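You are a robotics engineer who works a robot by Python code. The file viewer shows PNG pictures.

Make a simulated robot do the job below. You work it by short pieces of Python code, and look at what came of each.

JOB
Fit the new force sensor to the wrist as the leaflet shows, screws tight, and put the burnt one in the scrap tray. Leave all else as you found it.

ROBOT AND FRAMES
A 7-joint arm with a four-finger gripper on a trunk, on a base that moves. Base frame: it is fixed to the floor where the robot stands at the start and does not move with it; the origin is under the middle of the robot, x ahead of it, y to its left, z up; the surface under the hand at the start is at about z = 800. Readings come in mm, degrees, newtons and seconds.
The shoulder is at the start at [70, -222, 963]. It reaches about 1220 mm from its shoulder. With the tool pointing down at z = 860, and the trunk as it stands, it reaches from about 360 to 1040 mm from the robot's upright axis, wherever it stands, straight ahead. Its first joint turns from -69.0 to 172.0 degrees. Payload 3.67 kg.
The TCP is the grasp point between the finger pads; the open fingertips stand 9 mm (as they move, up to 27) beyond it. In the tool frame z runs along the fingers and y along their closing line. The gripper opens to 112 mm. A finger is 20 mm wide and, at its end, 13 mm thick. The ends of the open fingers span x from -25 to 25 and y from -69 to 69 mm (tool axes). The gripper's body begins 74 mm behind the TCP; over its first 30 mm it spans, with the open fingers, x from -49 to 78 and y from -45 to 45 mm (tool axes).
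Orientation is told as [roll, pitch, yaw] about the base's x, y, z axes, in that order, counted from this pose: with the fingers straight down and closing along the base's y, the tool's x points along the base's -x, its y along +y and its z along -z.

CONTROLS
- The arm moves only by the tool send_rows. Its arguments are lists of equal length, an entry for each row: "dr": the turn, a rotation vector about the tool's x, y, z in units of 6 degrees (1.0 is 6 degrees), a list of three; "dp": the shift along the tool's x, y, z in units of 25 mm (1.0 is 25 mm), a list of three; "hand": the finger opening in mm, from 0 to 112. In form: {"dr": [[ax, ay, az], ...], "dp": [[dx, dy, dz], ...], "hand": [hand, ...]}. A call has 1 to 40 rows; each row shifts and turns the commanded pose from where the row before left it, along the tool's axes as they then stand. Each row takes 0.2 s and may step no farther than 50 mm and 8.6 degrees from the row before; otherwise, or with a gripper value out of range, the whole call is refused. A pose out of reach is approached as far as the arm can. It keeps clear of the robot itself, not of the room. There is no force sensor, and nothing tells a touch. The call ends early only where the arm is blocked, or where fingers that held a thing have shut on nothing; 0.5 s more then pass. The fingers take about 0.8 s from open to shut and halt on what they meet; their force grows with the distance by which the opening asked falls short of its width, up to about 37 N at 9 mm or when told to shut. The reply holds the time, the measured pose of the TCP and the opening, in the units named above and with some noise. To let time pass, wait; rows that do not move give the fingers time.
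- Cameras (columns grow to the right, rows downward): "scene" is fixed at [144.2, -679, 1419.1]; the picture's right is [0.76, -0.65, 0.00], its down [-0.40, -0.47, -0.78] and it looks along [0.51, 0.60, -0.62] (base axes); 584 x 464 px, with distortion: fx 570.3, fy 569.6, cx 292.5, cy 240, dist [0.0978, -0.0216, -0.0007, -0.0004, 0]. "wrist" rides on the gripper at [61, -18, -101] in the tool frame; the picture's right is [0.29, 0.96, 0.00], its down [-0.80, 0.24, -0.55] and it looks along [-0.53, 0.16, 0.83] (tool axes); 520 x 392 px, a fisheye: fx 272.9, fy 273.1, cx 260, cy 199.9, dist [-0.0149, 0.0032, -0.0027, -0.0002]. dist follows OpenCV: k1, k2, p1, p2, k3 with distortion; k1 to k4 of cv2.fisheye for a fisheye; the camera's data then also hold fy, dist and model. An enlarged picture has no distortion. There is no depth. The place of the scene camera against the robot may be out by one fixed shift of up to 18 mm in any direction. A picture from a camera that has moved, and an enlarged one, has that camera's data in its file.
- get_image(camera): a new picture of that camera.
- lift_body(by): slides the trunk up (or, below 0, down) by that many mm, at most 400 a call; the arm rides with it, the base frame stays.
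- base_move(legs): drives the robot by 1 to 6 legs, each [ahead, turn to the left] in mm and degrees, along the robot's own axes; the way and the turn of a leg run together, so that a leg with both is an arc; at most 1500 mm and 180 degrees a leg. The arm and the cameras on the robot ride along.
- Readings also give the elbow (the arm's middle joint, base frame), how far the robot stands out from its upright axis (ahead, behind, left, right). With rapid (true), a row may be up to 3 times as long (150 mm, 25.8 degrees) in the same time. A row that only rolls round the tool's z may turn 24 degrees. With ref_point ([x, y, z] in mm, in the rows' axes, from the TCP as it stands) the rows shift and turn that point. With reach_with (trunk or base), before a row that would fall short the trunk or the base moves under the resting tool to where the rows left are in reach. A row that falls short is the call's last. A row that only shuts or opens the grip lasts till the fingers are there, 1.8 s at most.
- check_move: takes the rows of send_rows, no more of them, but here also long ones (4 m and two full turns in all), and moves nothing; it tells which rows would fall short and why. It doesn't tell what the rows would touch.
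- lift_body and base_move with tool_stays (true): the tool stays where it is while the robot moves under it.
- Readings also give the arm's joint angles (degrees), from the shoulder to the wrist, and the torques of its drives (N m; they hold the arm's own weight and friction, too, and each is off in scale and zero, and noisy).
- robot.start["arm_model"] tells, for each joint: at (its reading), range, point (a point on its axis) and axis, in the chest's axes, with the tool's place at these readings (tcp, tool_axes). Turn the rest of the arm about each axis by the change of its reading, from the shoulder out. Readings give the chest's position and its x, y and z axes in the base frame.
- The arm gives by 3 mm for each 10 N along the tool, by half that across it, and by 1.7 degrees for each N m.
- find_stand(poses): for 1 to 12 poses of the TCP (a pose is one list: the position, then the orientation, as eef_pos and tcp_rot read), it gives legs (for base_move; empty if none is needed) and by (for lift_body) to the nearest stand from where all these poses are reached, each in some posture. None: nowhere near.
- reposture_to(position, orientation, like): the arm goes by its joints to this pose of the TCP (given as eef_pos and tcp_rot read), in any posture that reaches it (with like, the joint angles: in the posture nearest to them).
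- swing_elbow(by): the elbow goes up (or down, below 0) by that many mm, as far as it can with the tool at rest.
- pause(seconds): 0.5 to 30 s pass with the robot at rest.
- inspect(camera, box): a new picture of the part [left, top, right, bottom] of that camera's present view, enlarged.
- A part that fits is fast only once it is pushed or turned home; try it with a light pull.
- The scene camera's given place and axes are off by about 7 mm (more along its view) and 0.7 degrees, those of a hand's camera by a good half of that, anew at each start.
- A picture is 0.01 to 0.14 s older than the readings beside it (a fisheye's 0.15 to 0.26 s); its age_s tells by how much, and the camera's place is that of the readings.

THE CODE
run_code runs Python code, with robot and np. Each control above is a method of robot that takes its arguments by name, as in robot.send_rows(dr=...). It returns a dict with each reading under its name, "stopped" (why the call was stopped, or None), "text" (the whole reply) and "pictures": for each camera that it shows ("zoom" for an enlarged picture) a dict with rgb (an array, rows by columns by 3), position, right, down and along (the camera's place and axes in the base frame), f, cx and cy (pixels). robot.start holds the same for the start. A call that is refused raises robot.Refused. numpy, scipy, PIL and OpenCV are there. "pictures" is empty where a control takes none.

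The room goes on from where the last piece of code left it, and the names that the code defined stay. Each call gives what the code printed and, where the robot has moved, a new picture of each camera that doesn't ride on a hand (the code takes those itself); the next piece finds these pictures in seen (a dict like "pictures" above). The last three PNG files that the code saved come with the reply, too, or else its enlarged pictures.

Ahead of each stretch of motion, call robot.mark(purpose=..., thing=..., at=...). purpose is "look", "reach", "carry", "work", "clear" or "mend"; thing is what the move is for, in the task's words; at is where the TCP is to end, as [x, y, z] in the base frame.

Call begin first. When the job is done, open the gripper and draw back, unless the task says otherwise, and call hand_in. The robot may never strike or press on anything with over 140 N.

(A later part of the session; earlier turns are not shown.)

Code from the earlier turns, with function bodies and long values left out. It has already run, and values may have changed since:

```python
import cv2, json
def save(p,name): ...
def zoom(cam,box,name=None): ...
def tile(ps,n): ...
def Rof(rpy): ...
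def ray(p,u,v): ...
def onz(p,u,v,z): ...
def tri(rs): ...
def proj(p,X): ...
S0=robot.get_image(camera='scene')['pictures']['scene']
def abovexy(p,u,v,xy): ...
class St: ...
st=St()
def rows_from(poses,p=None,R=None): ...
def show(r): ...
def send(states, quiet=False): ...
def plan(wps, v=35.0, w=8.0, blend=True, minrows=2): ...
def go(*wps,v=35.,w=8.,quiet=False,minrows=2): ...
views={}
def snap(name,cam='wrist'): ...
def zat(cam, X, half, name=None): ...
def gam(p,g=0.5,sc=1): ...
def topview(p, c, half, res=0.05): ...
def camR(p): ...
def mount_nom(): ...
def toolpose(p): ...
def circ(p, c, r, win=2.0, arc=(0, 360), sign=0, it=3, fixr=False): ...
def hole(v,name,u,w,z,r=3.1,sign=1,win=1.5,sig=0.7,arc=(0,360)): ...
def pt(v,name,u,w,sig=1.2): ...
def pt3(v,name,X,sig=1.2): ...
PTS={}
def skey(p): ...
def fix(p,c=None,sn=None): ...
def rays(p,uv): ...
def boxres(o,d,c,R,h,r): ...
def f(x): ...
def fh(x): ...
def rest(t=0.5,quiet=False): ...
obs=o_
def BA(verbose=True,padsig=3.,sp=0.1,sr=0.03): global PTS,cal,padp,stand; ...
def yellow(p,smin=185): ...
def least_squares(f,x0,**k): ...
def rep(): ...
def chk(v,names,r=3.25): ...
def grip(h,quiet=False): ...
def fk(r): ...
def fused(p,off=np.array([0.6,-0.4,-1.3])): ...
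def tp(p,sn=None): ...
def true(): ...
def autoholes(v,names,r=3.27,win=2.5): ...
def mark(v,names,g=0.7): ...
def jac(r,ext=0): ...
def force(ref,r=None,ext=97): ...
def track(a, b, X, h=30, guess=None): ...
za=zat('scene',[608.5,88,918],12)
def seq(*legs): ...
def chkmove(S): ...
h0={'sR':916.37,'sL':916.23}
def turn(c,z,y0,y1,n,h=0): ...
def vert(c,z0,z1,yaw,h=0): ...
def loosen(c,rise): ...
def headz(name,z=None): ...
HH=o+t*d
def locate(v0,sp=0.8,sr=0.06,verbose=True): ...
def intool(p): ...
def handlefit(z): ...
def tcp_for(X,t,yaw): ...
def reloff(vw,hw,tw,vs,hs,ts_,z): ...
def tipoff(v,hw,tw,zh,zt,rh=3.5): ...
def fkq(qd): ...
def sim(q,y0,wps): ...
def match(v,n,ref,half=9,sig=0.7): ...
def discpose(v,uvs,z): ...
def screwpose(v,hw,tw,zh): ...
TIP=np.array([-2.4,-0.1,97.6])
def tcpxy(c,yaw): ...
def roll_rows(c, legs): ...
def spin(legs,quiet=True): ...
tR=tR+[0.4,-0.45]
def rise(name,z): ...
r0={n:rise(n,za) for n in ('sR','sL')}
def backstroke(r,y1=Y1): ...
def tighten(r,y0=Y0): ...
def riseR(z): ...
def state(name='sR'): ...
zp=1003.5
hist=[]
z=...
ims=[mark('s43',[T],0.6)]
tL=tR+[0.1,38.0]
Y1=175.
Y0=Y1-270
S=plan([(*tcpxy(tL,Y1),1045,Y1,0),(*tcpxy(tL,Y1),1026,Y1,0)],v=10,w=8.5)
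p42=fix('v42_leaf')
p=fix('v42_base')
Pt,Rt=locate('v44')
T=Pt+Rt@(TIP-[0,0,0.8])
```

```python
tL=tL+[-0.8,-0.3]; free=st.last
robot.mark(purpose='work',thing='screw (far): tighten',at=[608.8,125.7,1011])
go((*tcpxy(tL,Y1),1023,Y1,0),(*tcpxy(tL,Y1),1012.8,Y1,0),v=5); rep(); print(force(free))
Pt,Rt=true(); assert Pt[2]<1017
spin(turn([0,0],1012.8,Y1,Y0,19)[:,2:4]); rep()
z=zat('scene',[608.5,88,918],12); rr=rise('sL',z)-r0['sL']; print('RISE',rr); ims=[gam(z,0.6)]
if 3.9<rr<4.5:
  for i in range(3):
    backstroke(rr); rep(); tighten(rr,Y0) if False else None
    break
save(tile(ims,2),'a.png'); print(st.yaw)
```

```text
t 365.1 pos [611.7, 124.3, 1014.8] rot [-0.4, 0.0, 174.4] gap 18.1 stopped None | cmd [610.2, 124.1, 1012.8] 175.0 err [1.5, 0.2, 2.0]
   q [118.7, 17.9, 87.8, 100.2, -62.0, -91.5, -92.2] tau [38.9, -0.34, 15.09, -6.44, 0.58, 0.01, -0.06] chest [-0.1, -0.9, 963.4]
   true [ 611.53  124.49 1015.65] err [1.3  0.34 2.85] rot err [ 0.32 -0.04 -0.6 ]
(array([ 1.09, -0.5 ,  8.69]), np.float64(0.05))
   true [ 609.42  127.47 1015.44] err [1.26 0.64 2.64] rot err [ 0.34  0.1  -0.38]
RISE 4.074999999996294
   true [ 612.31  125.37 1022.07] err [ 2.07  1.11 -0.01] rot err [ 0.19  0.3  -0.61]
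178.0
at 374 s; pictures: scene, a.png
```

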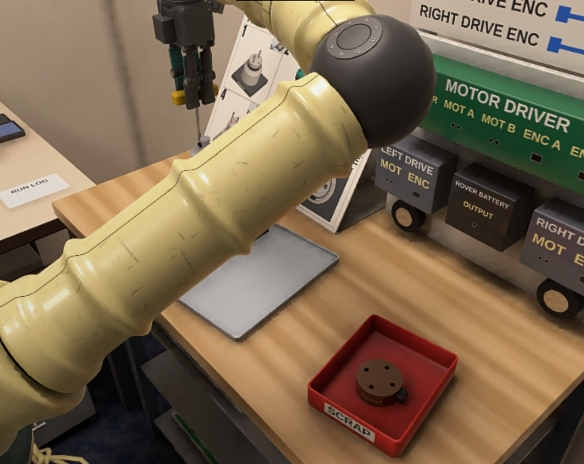

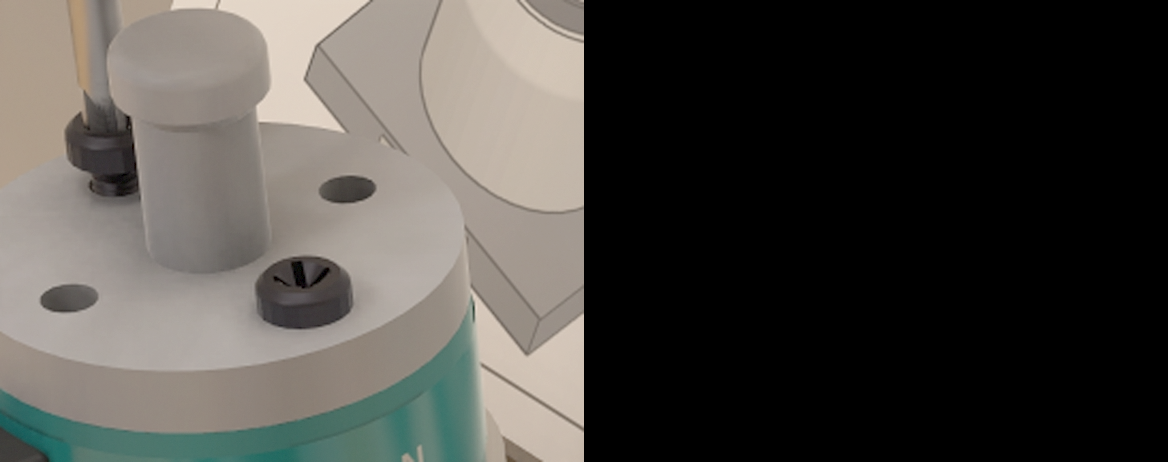

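```python
ims=[]
for i in range(5):
    if i: backstroke(rr,178); rep()
    tighten(rr,-92); rep(); z=zat('scene',[608.5,88,918],12); r2=rise('sL',z)-r0['sL']; print('RISE',round(r2,2),round(r2-rr,2),st.last['joint torques']); ims.append(gam(z,0.6)); d=r2-rr; rr=r2
    if abs(d+0.75)>0.17: break
save(tile(ims[-3:]+[gam(za,0.6)],2),'a.png')
```

```text
true [ 609.47  128.16 1012.84] err [1.44 1.31 1.16] rot err [ 0.26  0.12 -0.24]
RISE 3.32 -0.75 [27.51, 9.53, 4.26, -11.45, 0.0, -0.33, -0.1]
   true [ 611.66  125.33 1020.08] err [ 1.42  1.06 -1.24] rot err [-0.13 -0.11 -0.5 ]
   true [ 609.44  128.71 1013.43] err [1.41 1.87 2.5 ] rot err [ 0.08 -0.07 -0.11]
RISE 2.58 -0.74 [27.83, 11.63, 3.93, -12.39, -0.08, -0.51, -0.01]
   true [ 611.73  125.19 1019.46] err [ 1.49  0.92 -1.13] rot err [ 0.08  0.24 -0.54]
   true [ 609.73  128.53 1012.54] err [1.69 1.68 2.35] rot err [-0.03  0.07 -0.27]
RISE 1.85 -0.73 [28.29, 11.22, 4.22, -12.81, -0.22, -0.12, 0.03]
   true [ 611.46  124.83 1018.86] err [ 1.22  0.56 -0.99] rot err [-0.16 -0.06 -0.56]
   true [ 608.72  127.68 1012.41] err [0.68 0.83 2.95] rot err [ 0.38 -0.15 -0.28]
RISE 1.13 -0.72 [29.51, 8.31, 5.4, -12.68, -0.13, -0.01, -0.13]
   true [ 610.94  124.64 1017.92] err [ 0.69  0.37 -1.21] rot err [ 0.01 -0.04 -0.34]
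   true [ 608.65  127.57 1011.97] err [0.62 0.72 3.24] rot err [ 0.34  0.08 -0.08]
RISE 0.37 -0.75 [28.67, 8.62, 6.94, -12.03, 0.17, -0.39, -0.02]
at 415 s; pictures: scene, a.png
```

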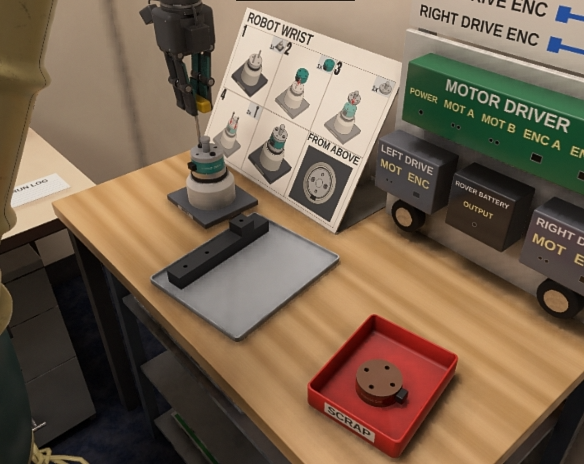

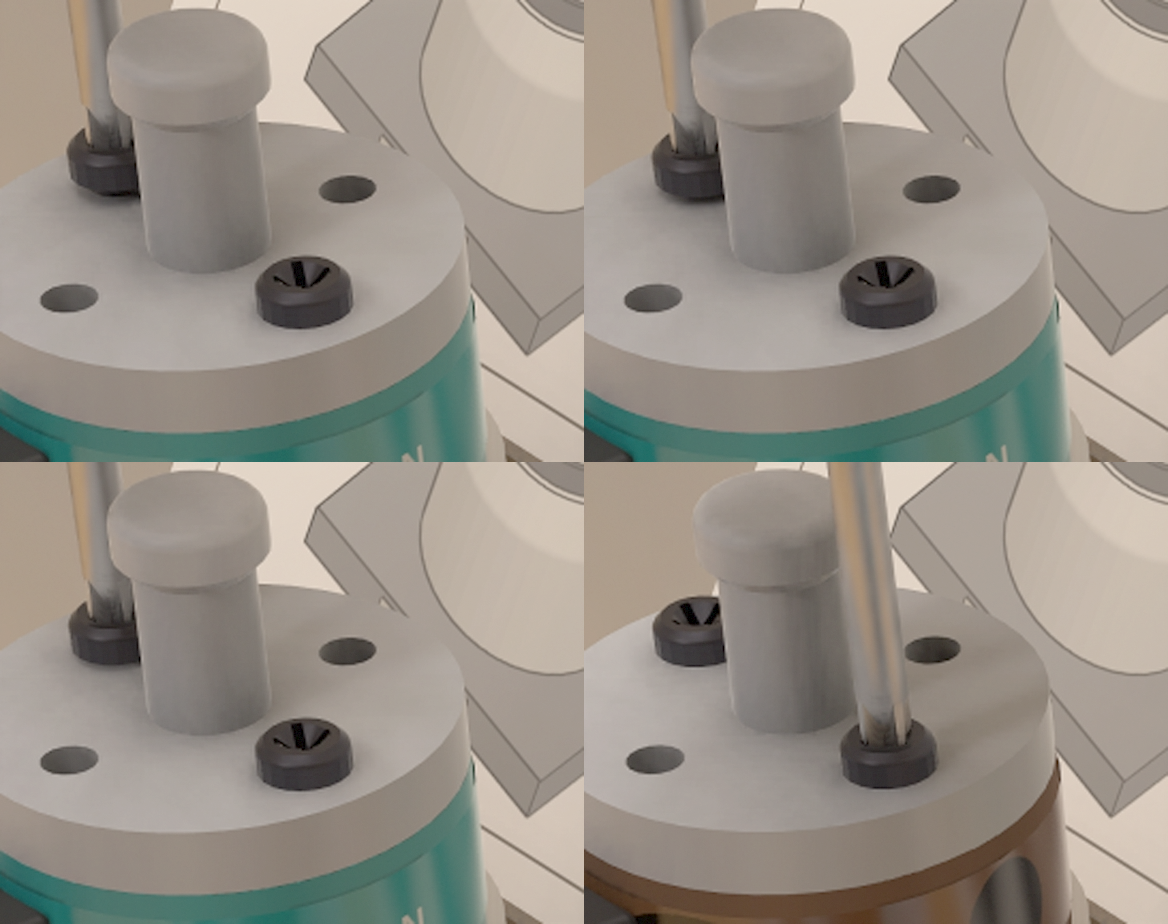

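```python
print(st.last['joint angles'])
backstroke(rr,178); rep()
zp=1003.7
spin(np.vstack([vert([0,0],st.p[2],1008,178),[[0,0,1005.5,178,0],[0,0,zp,178,0]],turn([0,0],zp,178,-72,20)])[:,2:4]); t7,lag,z=state('sL')
hist=[(t7,lag)]
for yy in (-92,-107,-116,-122):
    if t7>1.25 or lag>2.3 or st.last['finger_gap']>19 or (lag<max(h[1] for h in hist)-0.6): break
    spin([[zp,st.yaw+(yy-st.yaw)*k] for k in (0.35,0.7,1)]); t7,lag,z=state('sL'); hist.append((t7,lag))
print(st.last['joint angles'])
save(tile([gam(z,0.6),snap('tmp3')],2),'a.png')
```

```text
[153.7, 2.0, 45.0, 100.5, -21.7, -63.0, 143.7]
   true [ 611.42  124.44 1018.76] err [1.18 0.18 0.39] rot err [ 0.23  0.13 -0.4 ]
yaw -72 tau7 0.53 lag 1.14 dz 7.1 gap 18.1 rise -0.18 [ 0.14 -0.23]
yaw -92 tau7 0.83 lag 1.58 dz 6.9 gap 18.4 rise -0.18 [-0.09 -0.49]
yaw -107 tau7 1.06 lag 1.75 dz 7.4 gap 18.4 rise -0.18 [0.1  0.05]
yaw -116 tau7 1.12 lag 1.91 dz 7.7 gap 18.4 rise -0.18 [ 0.12 -0.19]
yaw -122 tau7 1.21 lag 2.17 dz 7.5 gap 18.4 rise -0.19 [ 0.03 -0.11]
[157.1, -2.0, 40.3, 100.4, -15.1, -61.3, 165.7]
at 429 s; pictures: scene, a.png
```

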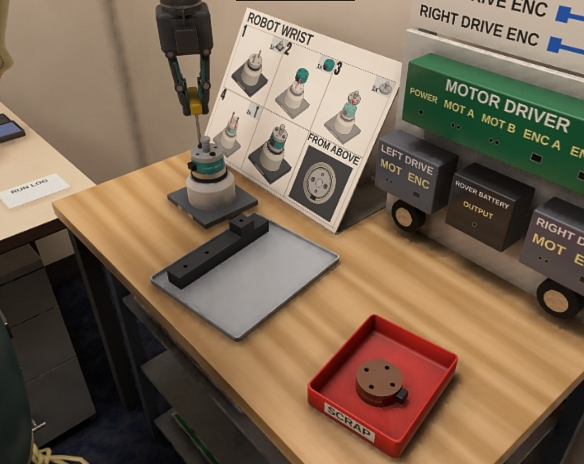

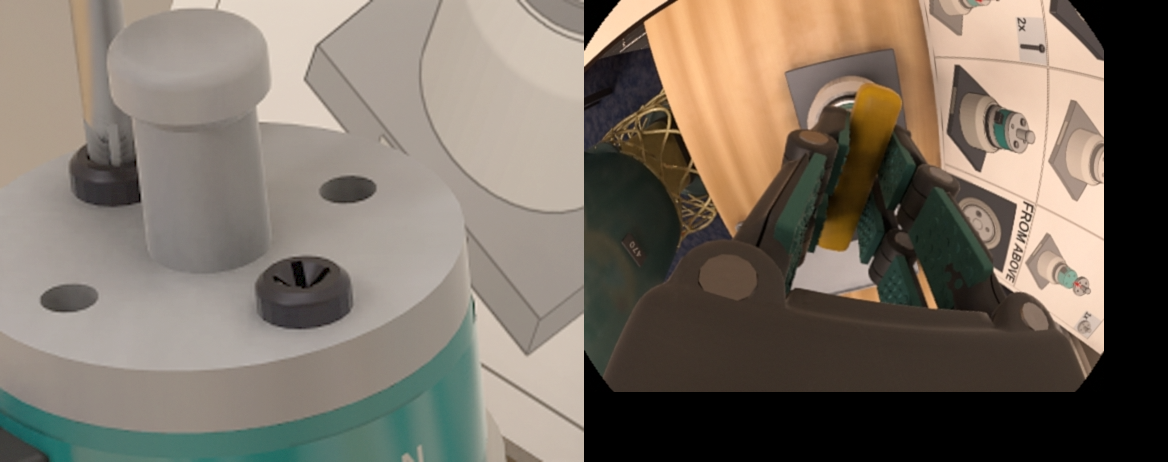

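```python
robot.mark(purpose='carry',thing='screwdriver',at=[575,-30.5,902])
y=st.yaw+2.5; c=st.p[:2].copy()
hx=tcpxy(HH[:2]+[0.8,-0.9],7.7)
send(np.vstack([[[*c,zp,y,0],[*c,1009,y,0],[*c,1018,y,0],[*c,1032,y,0],[*c,1043,y,0]]]),True)
go((600,85,1048,-85,0),(583,5,1010,-25,0),(*hx,972,8.2,0),(*hx,954,8.2,0),v=28,w=8.4); rest(); rep()
snap('v45'); z=zat('scene',[577,-30,858],16,'s45'); z['tool']='v45'; zat('wrist',PTS['h2'],20,'v45_h2'); zat('wrist',[605,107,913],36,'v45_fl'); zat('wrist',[728,20,835],70,'v45_leaf')
Pt,Rt=tp('v45'); T=Pt+Rt@(TIP-[0,0,0.6]); print(T)
save(cv2.resize(mark('s45',[T,[*HH[:2],T[2]]]),None,fx=2,fy=2),'a.png'); save(tile([mark('v45_h2',['h2'],0.5),mark('v45_fl',['pF3'])],2),'b.png')
```

```text
t 435.0 pos [575.8, -31.4, 952.6] rot [0.1, 0.0, 7.9] gap 17.9 stopped None | cmd [575.2, -31.6, 954.0] 8.2 err [0.6, 0.2, -1.4]
   q [139.3, 29.9, 59.0, 117.7, -52.6, -71.5, 61.8] tau [35.01, -4.01, 13.96, -10.02, 0.16, -0.01, 0.01] chest [-0.0, -0.7, 964.0]
t 435.5 pos [575.7, -31.7, 952.4] rot [0.0, 0.0, 7.9] gap 17.9 stopped None | cmd [575.2, -31.6, 954.0] 8.2 err [0.5, -0.1, -1.6]
   q [139.3, 29.9, 59.0, 117.8, -52.7, -71.5, 61.8] tau [35.81, -3.95, 14.63, -10.97, 0.29, 0.08, -0.08] chest [-0.0, -0.7, 964.0]
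   true [575.85 -30.69 952.42] err [ 0.69  0.93 -1.58] rot err [ 0.02 -0.04 -0.28]
[578.31 -30.43 855.43]
at 435 s; pictures: scene, a.png, b.png
```

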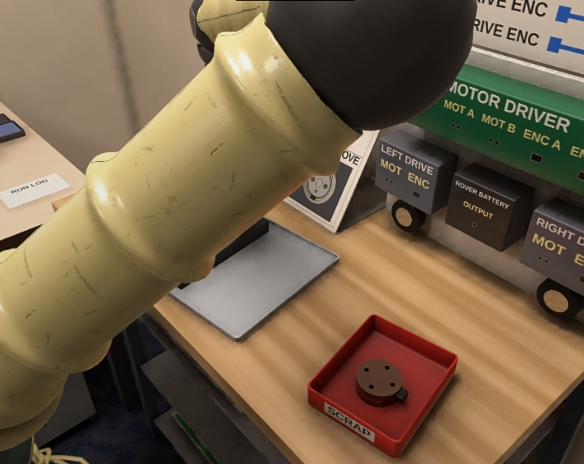

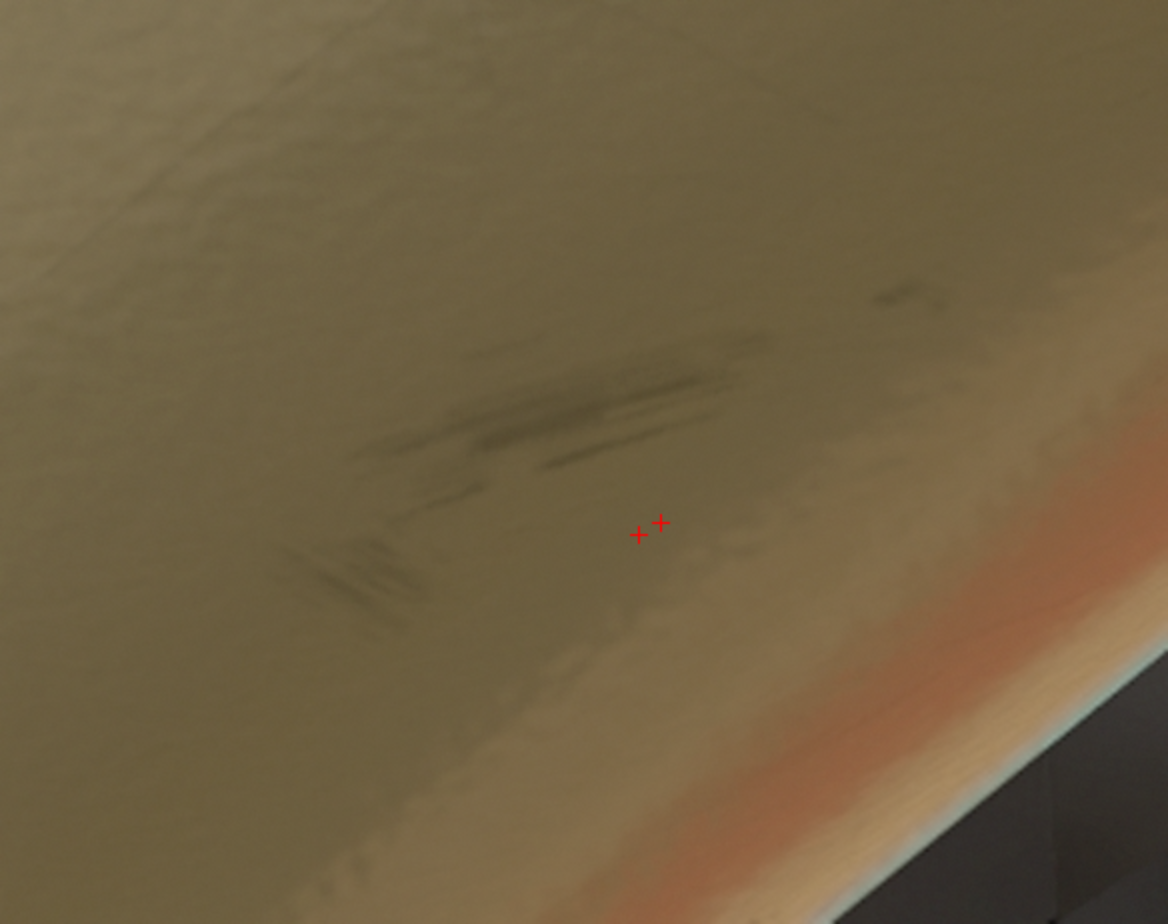

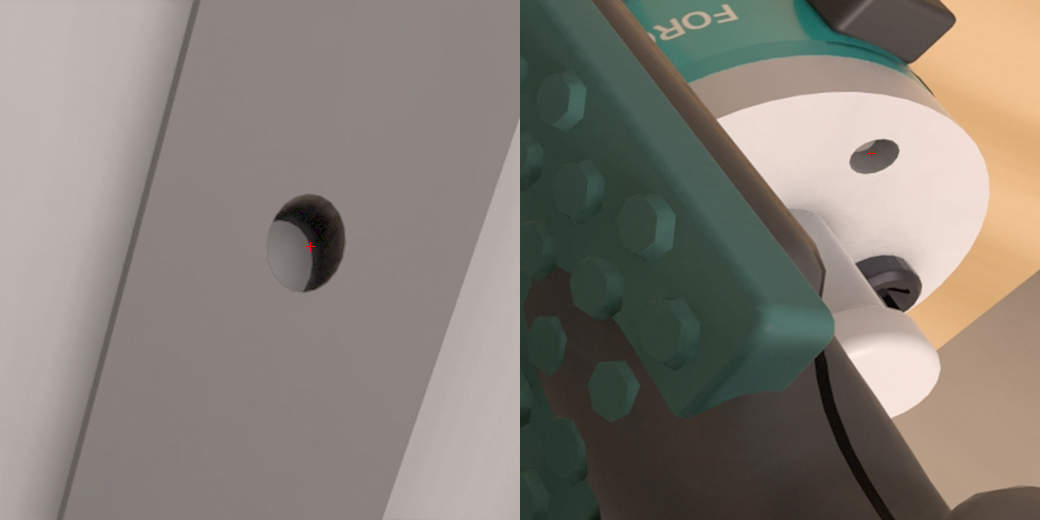

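```python
pt('v45_h2','h2',306,243,1.0); autoholes('v45_fl',['pF3']); Pt,Rt=locate('v45'); T=Pt+Rt@(TIP-[0,0,0.6]); print(T,HH-T)
a=views['v44']['rgb'].astype(int); b=views['v45']['rgb'].astype(int)
save(cv2.resize(np.hstack([a[60:280,180:400],b[60:280,180:400],np.clip(128+3*(a-b),0,255)[60:280,180:400]]).astype(np.uint8),None,fx=2,fy=2),'b.png')
free=st.last; c=st.p[:2]+(HH+[0.1,0,0]-T)[:2]
go((*c,951,8.1,0),(*c,941,8.1,0),v=4); e=rep(); F=force(free); print(F)
if F[0][2]<6 and e[2]<1.5:
    go((c[0]+0.5,c[1],902.6,8.1,0),v=11); rep(); print(force(free))
save(snap('v46'),'a.png')
```

```text
v45_fl pF3 [589.66 107.16 912.45] r 3.28 e 0.03 [353.78 156.16]
locate [-0.02  0.4  -0.99  0.    0.02 -0.06] res [0.4, -0.1, -0.4, 0.0] 
   TCP [575.83 -30.3  951.43] err [ 0.67  1.33 -2.57] rot err [ 0.02 -0.01 -0.34]
[578.25 -30.03 854.43] [-1.49 -0.47 -6.25]
t 436.7 pos [573.0, -31.4, 940.2] rot [0.0, 0.0, 7.9] gap 17.9 stopped None | cmd [573.8, -32.1, 941.0] 8.1 err [-0.8, 0.7, -0.8]
   q [139.0, 29.8, 58.2, 118.7, -53.4, -70.2, 62.4] tau [35.3, -3.04, 14.57, -10.47, 0.27, 0.02, -0.03] chest [-0.0, -0.6, 964.0]
   true [573.61 -31.08 939.84] err [-0.16  1.01 -1.16] rot err [ 0.02 -0.07 -0.23]
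(array([0.07, 0.22, 0.42]), np.float64(0.05))
t 438.0 pos [575.8, -31.3, 905.5] rot [0.0, 0.0, 7.9] gap 17.9 stopped None | cmd [574.3, -32.1, 902.6] 8.1 err [1.5, 0.8, 2.9]
   q [137.0, 29.3, 56.8, 120.0, -56.1, -67.4, 63.8] tau [31.51, -5.03, 10.72, -7.42, 0.34, -0.37, -0.09] chest [-0.3, -0.6, 963.6]
   true [575.44 -31.3  905.73] err [1.18 0.8  3.13] rot err [ 0.04 -0.06 -0.24]
(array([0.73, 1.31, 9.42]), np.float64(-0.01))
at 438 s; pictures: scene, b.png, a.png
```

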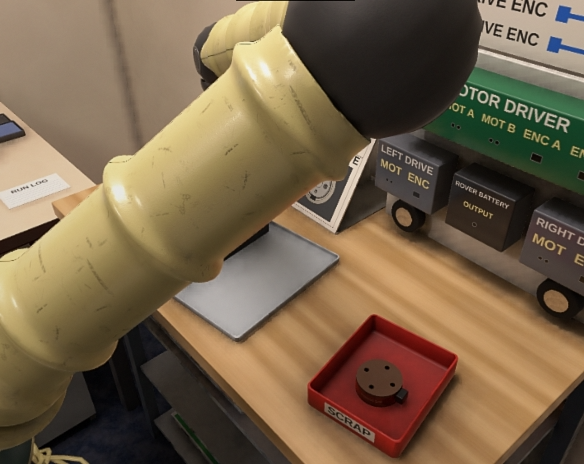

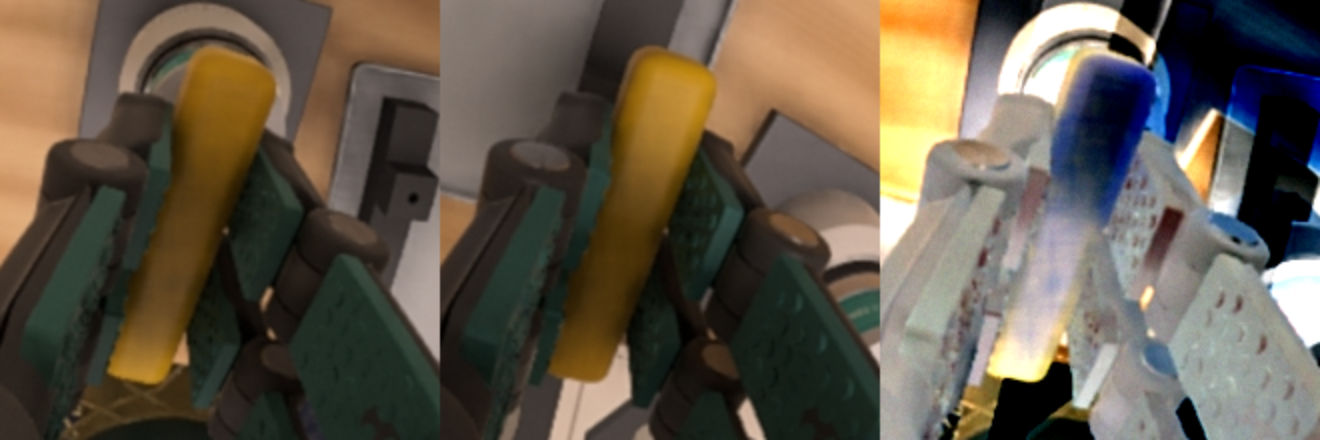

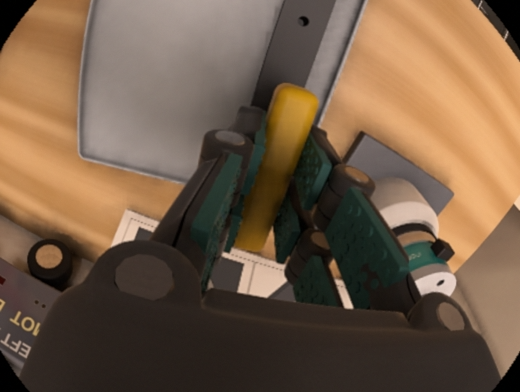

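```python
robot.mark(purpose='clear',thing='screwdriver',at=[515,90,1000])
c=st.p[:2].copy()
grip(38)
go((*c,945,8.1,45),(555,5,985,5,80),(515,90,1000,0,112),v=30); rest(); rep()
snap('vend'); a=zat('wrist',[608,107,895],48); b=zat('scene',[608,107,880],40); d=zat('scene',[577,-30,875],40); e=zat('scene',[525,-397,815],85)
save(tile([views['vend'],a,b,d,views['s39_dr'],e],2),'a.png')
S1=snap('Send','scene'); save(np.hstack([S0['rgb'],S1['rgb']]),'b.png')
```

```text
t 438.6 pos [575.4, -31.9, 900.5] rot [0.1, 0.1, 7.8] gap 37.6 stopped None | cmd [574.3, -32.1, 902.6] 8.1 err [1.1, 0.2, -2.1]
   q [136.8, 29.3, 56.5, 120.3, -56.3, -67.1, 63.9] tau [37.05, -4.51, 15.56, -10.66, 0.1, 0.02, -0.05] chest [0.5, 0.3, 962.6]
t 440.6 pos [516.6, 90.6, 998.1] rot [-0.1, 0.0, -0.4] gap 112.1 stopped None | cmd [515.0, 90.0, 1000.0] 0.0 err [1.6, 0.6, -1.9]
   q [143.5, 17.9, 65.1, 114.6, -43.3, -70.0, 76.7] tau [31.05, 3.04, 12.71, -12.49, 0.43, 0.09, -0.01] chest [0.4, 0.3, 962.7]
t 441.1 pos [516.8, 90.5, 997.9] rot [0.3, 0.0, -0.3] gap 112.1 stopped None | cmd [515.0, 90.0, 1000.0] 0.0 err [1.8, 0.5, -2.1]
   q [143.4, 18.0, 65.2, 114.6, -43.3, -69.9, 76.6] tau [32.71, 3.24, 12.06, -12.61, 0.26, -0.08, -0.08] chest [0.6, 0.3, 962.7]
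   true [516.93  91.42 998.81] err [ 1.93  1.42 -1.19] rot err [ 0.23 -0.02 -0.32]
at 441 s; pictures: scene, a.png, b.png
```

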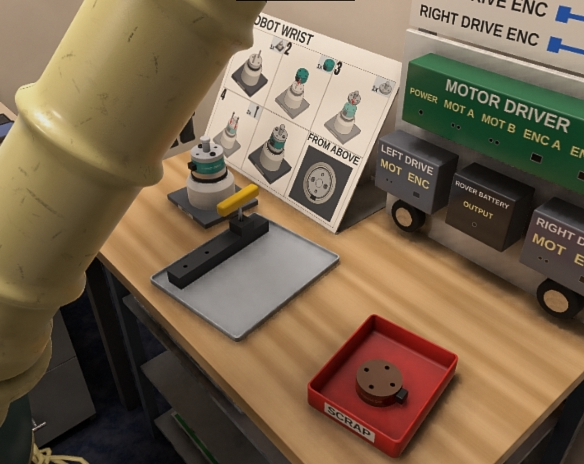

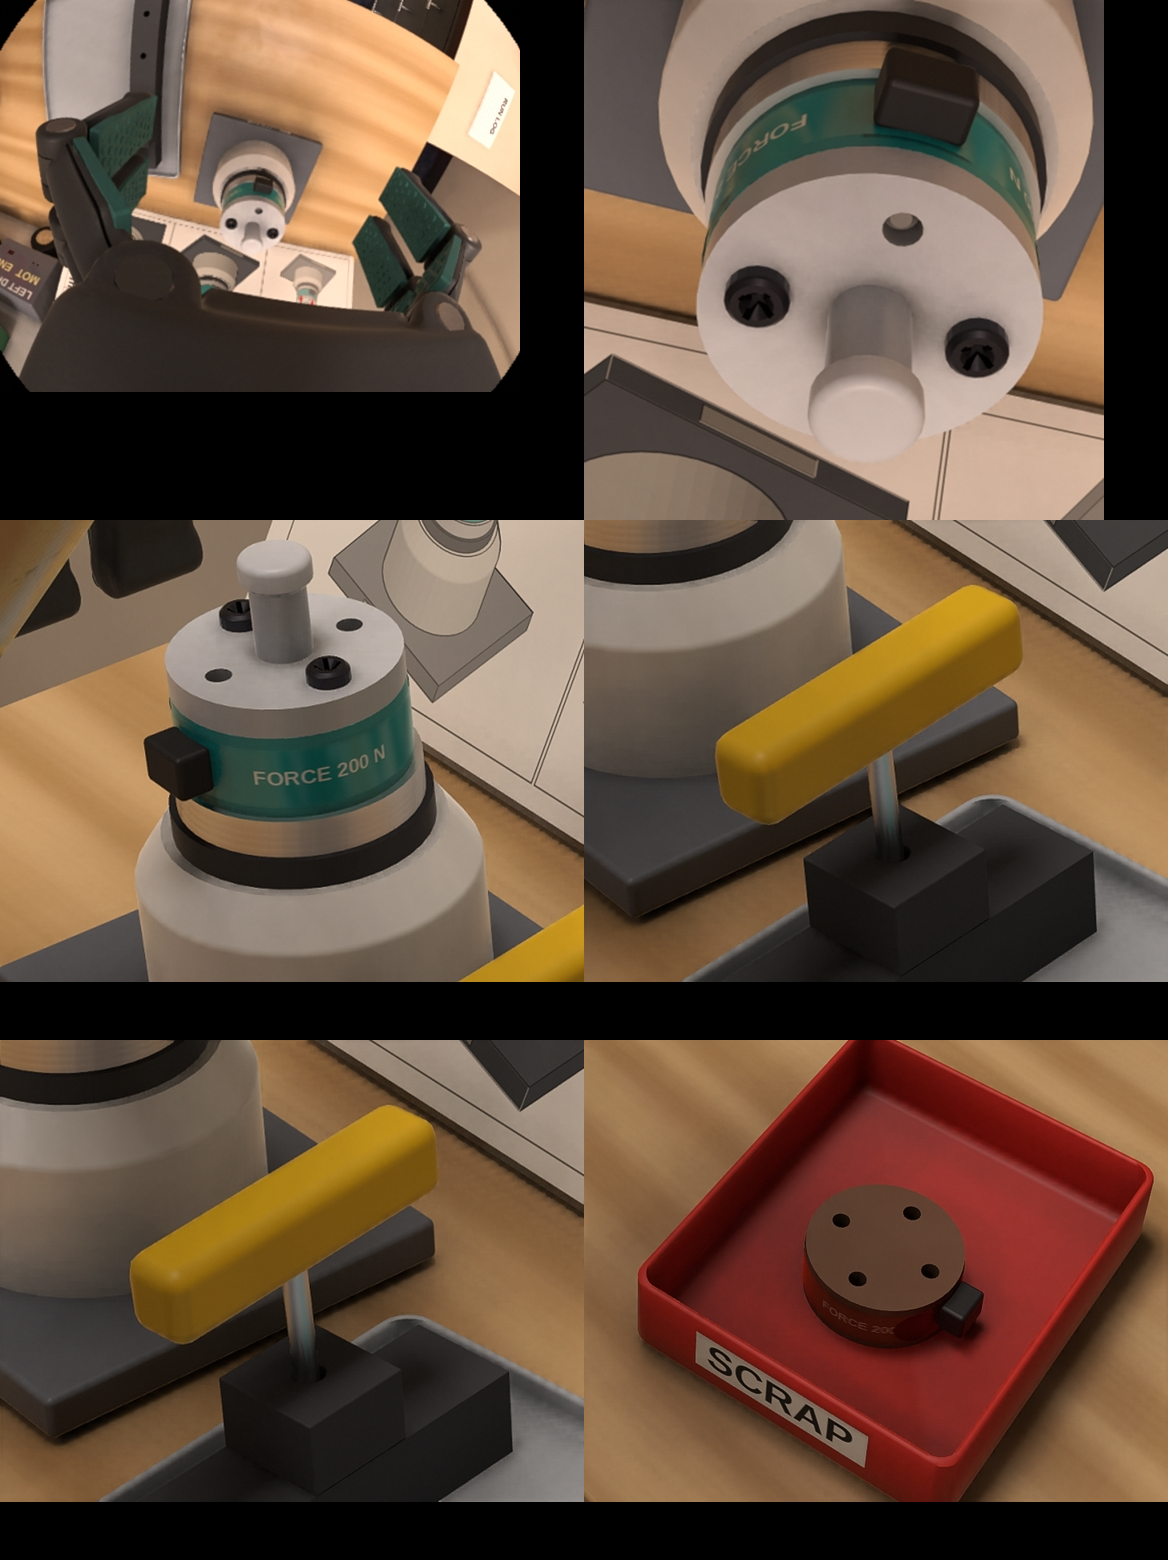

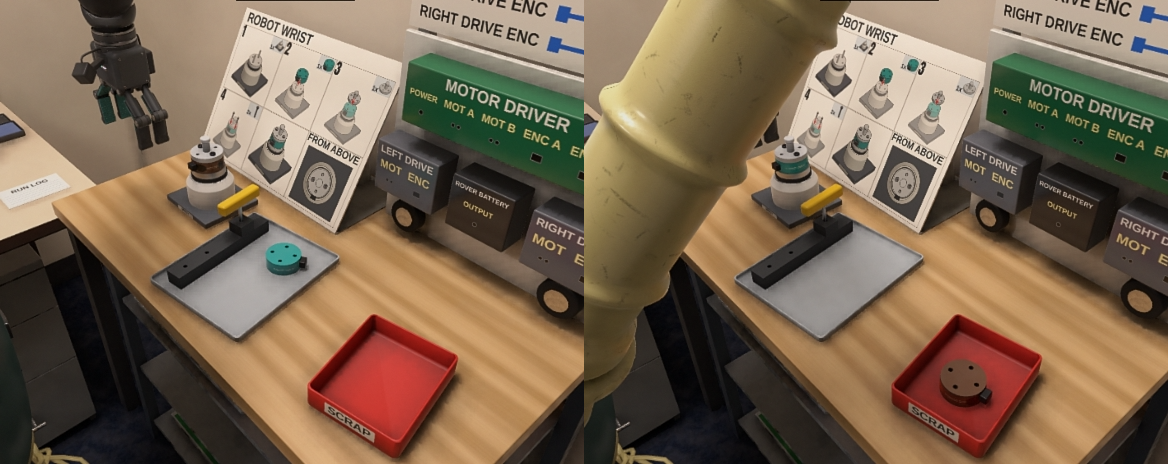

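Request:
hand_in()

```text
Handed in.
```

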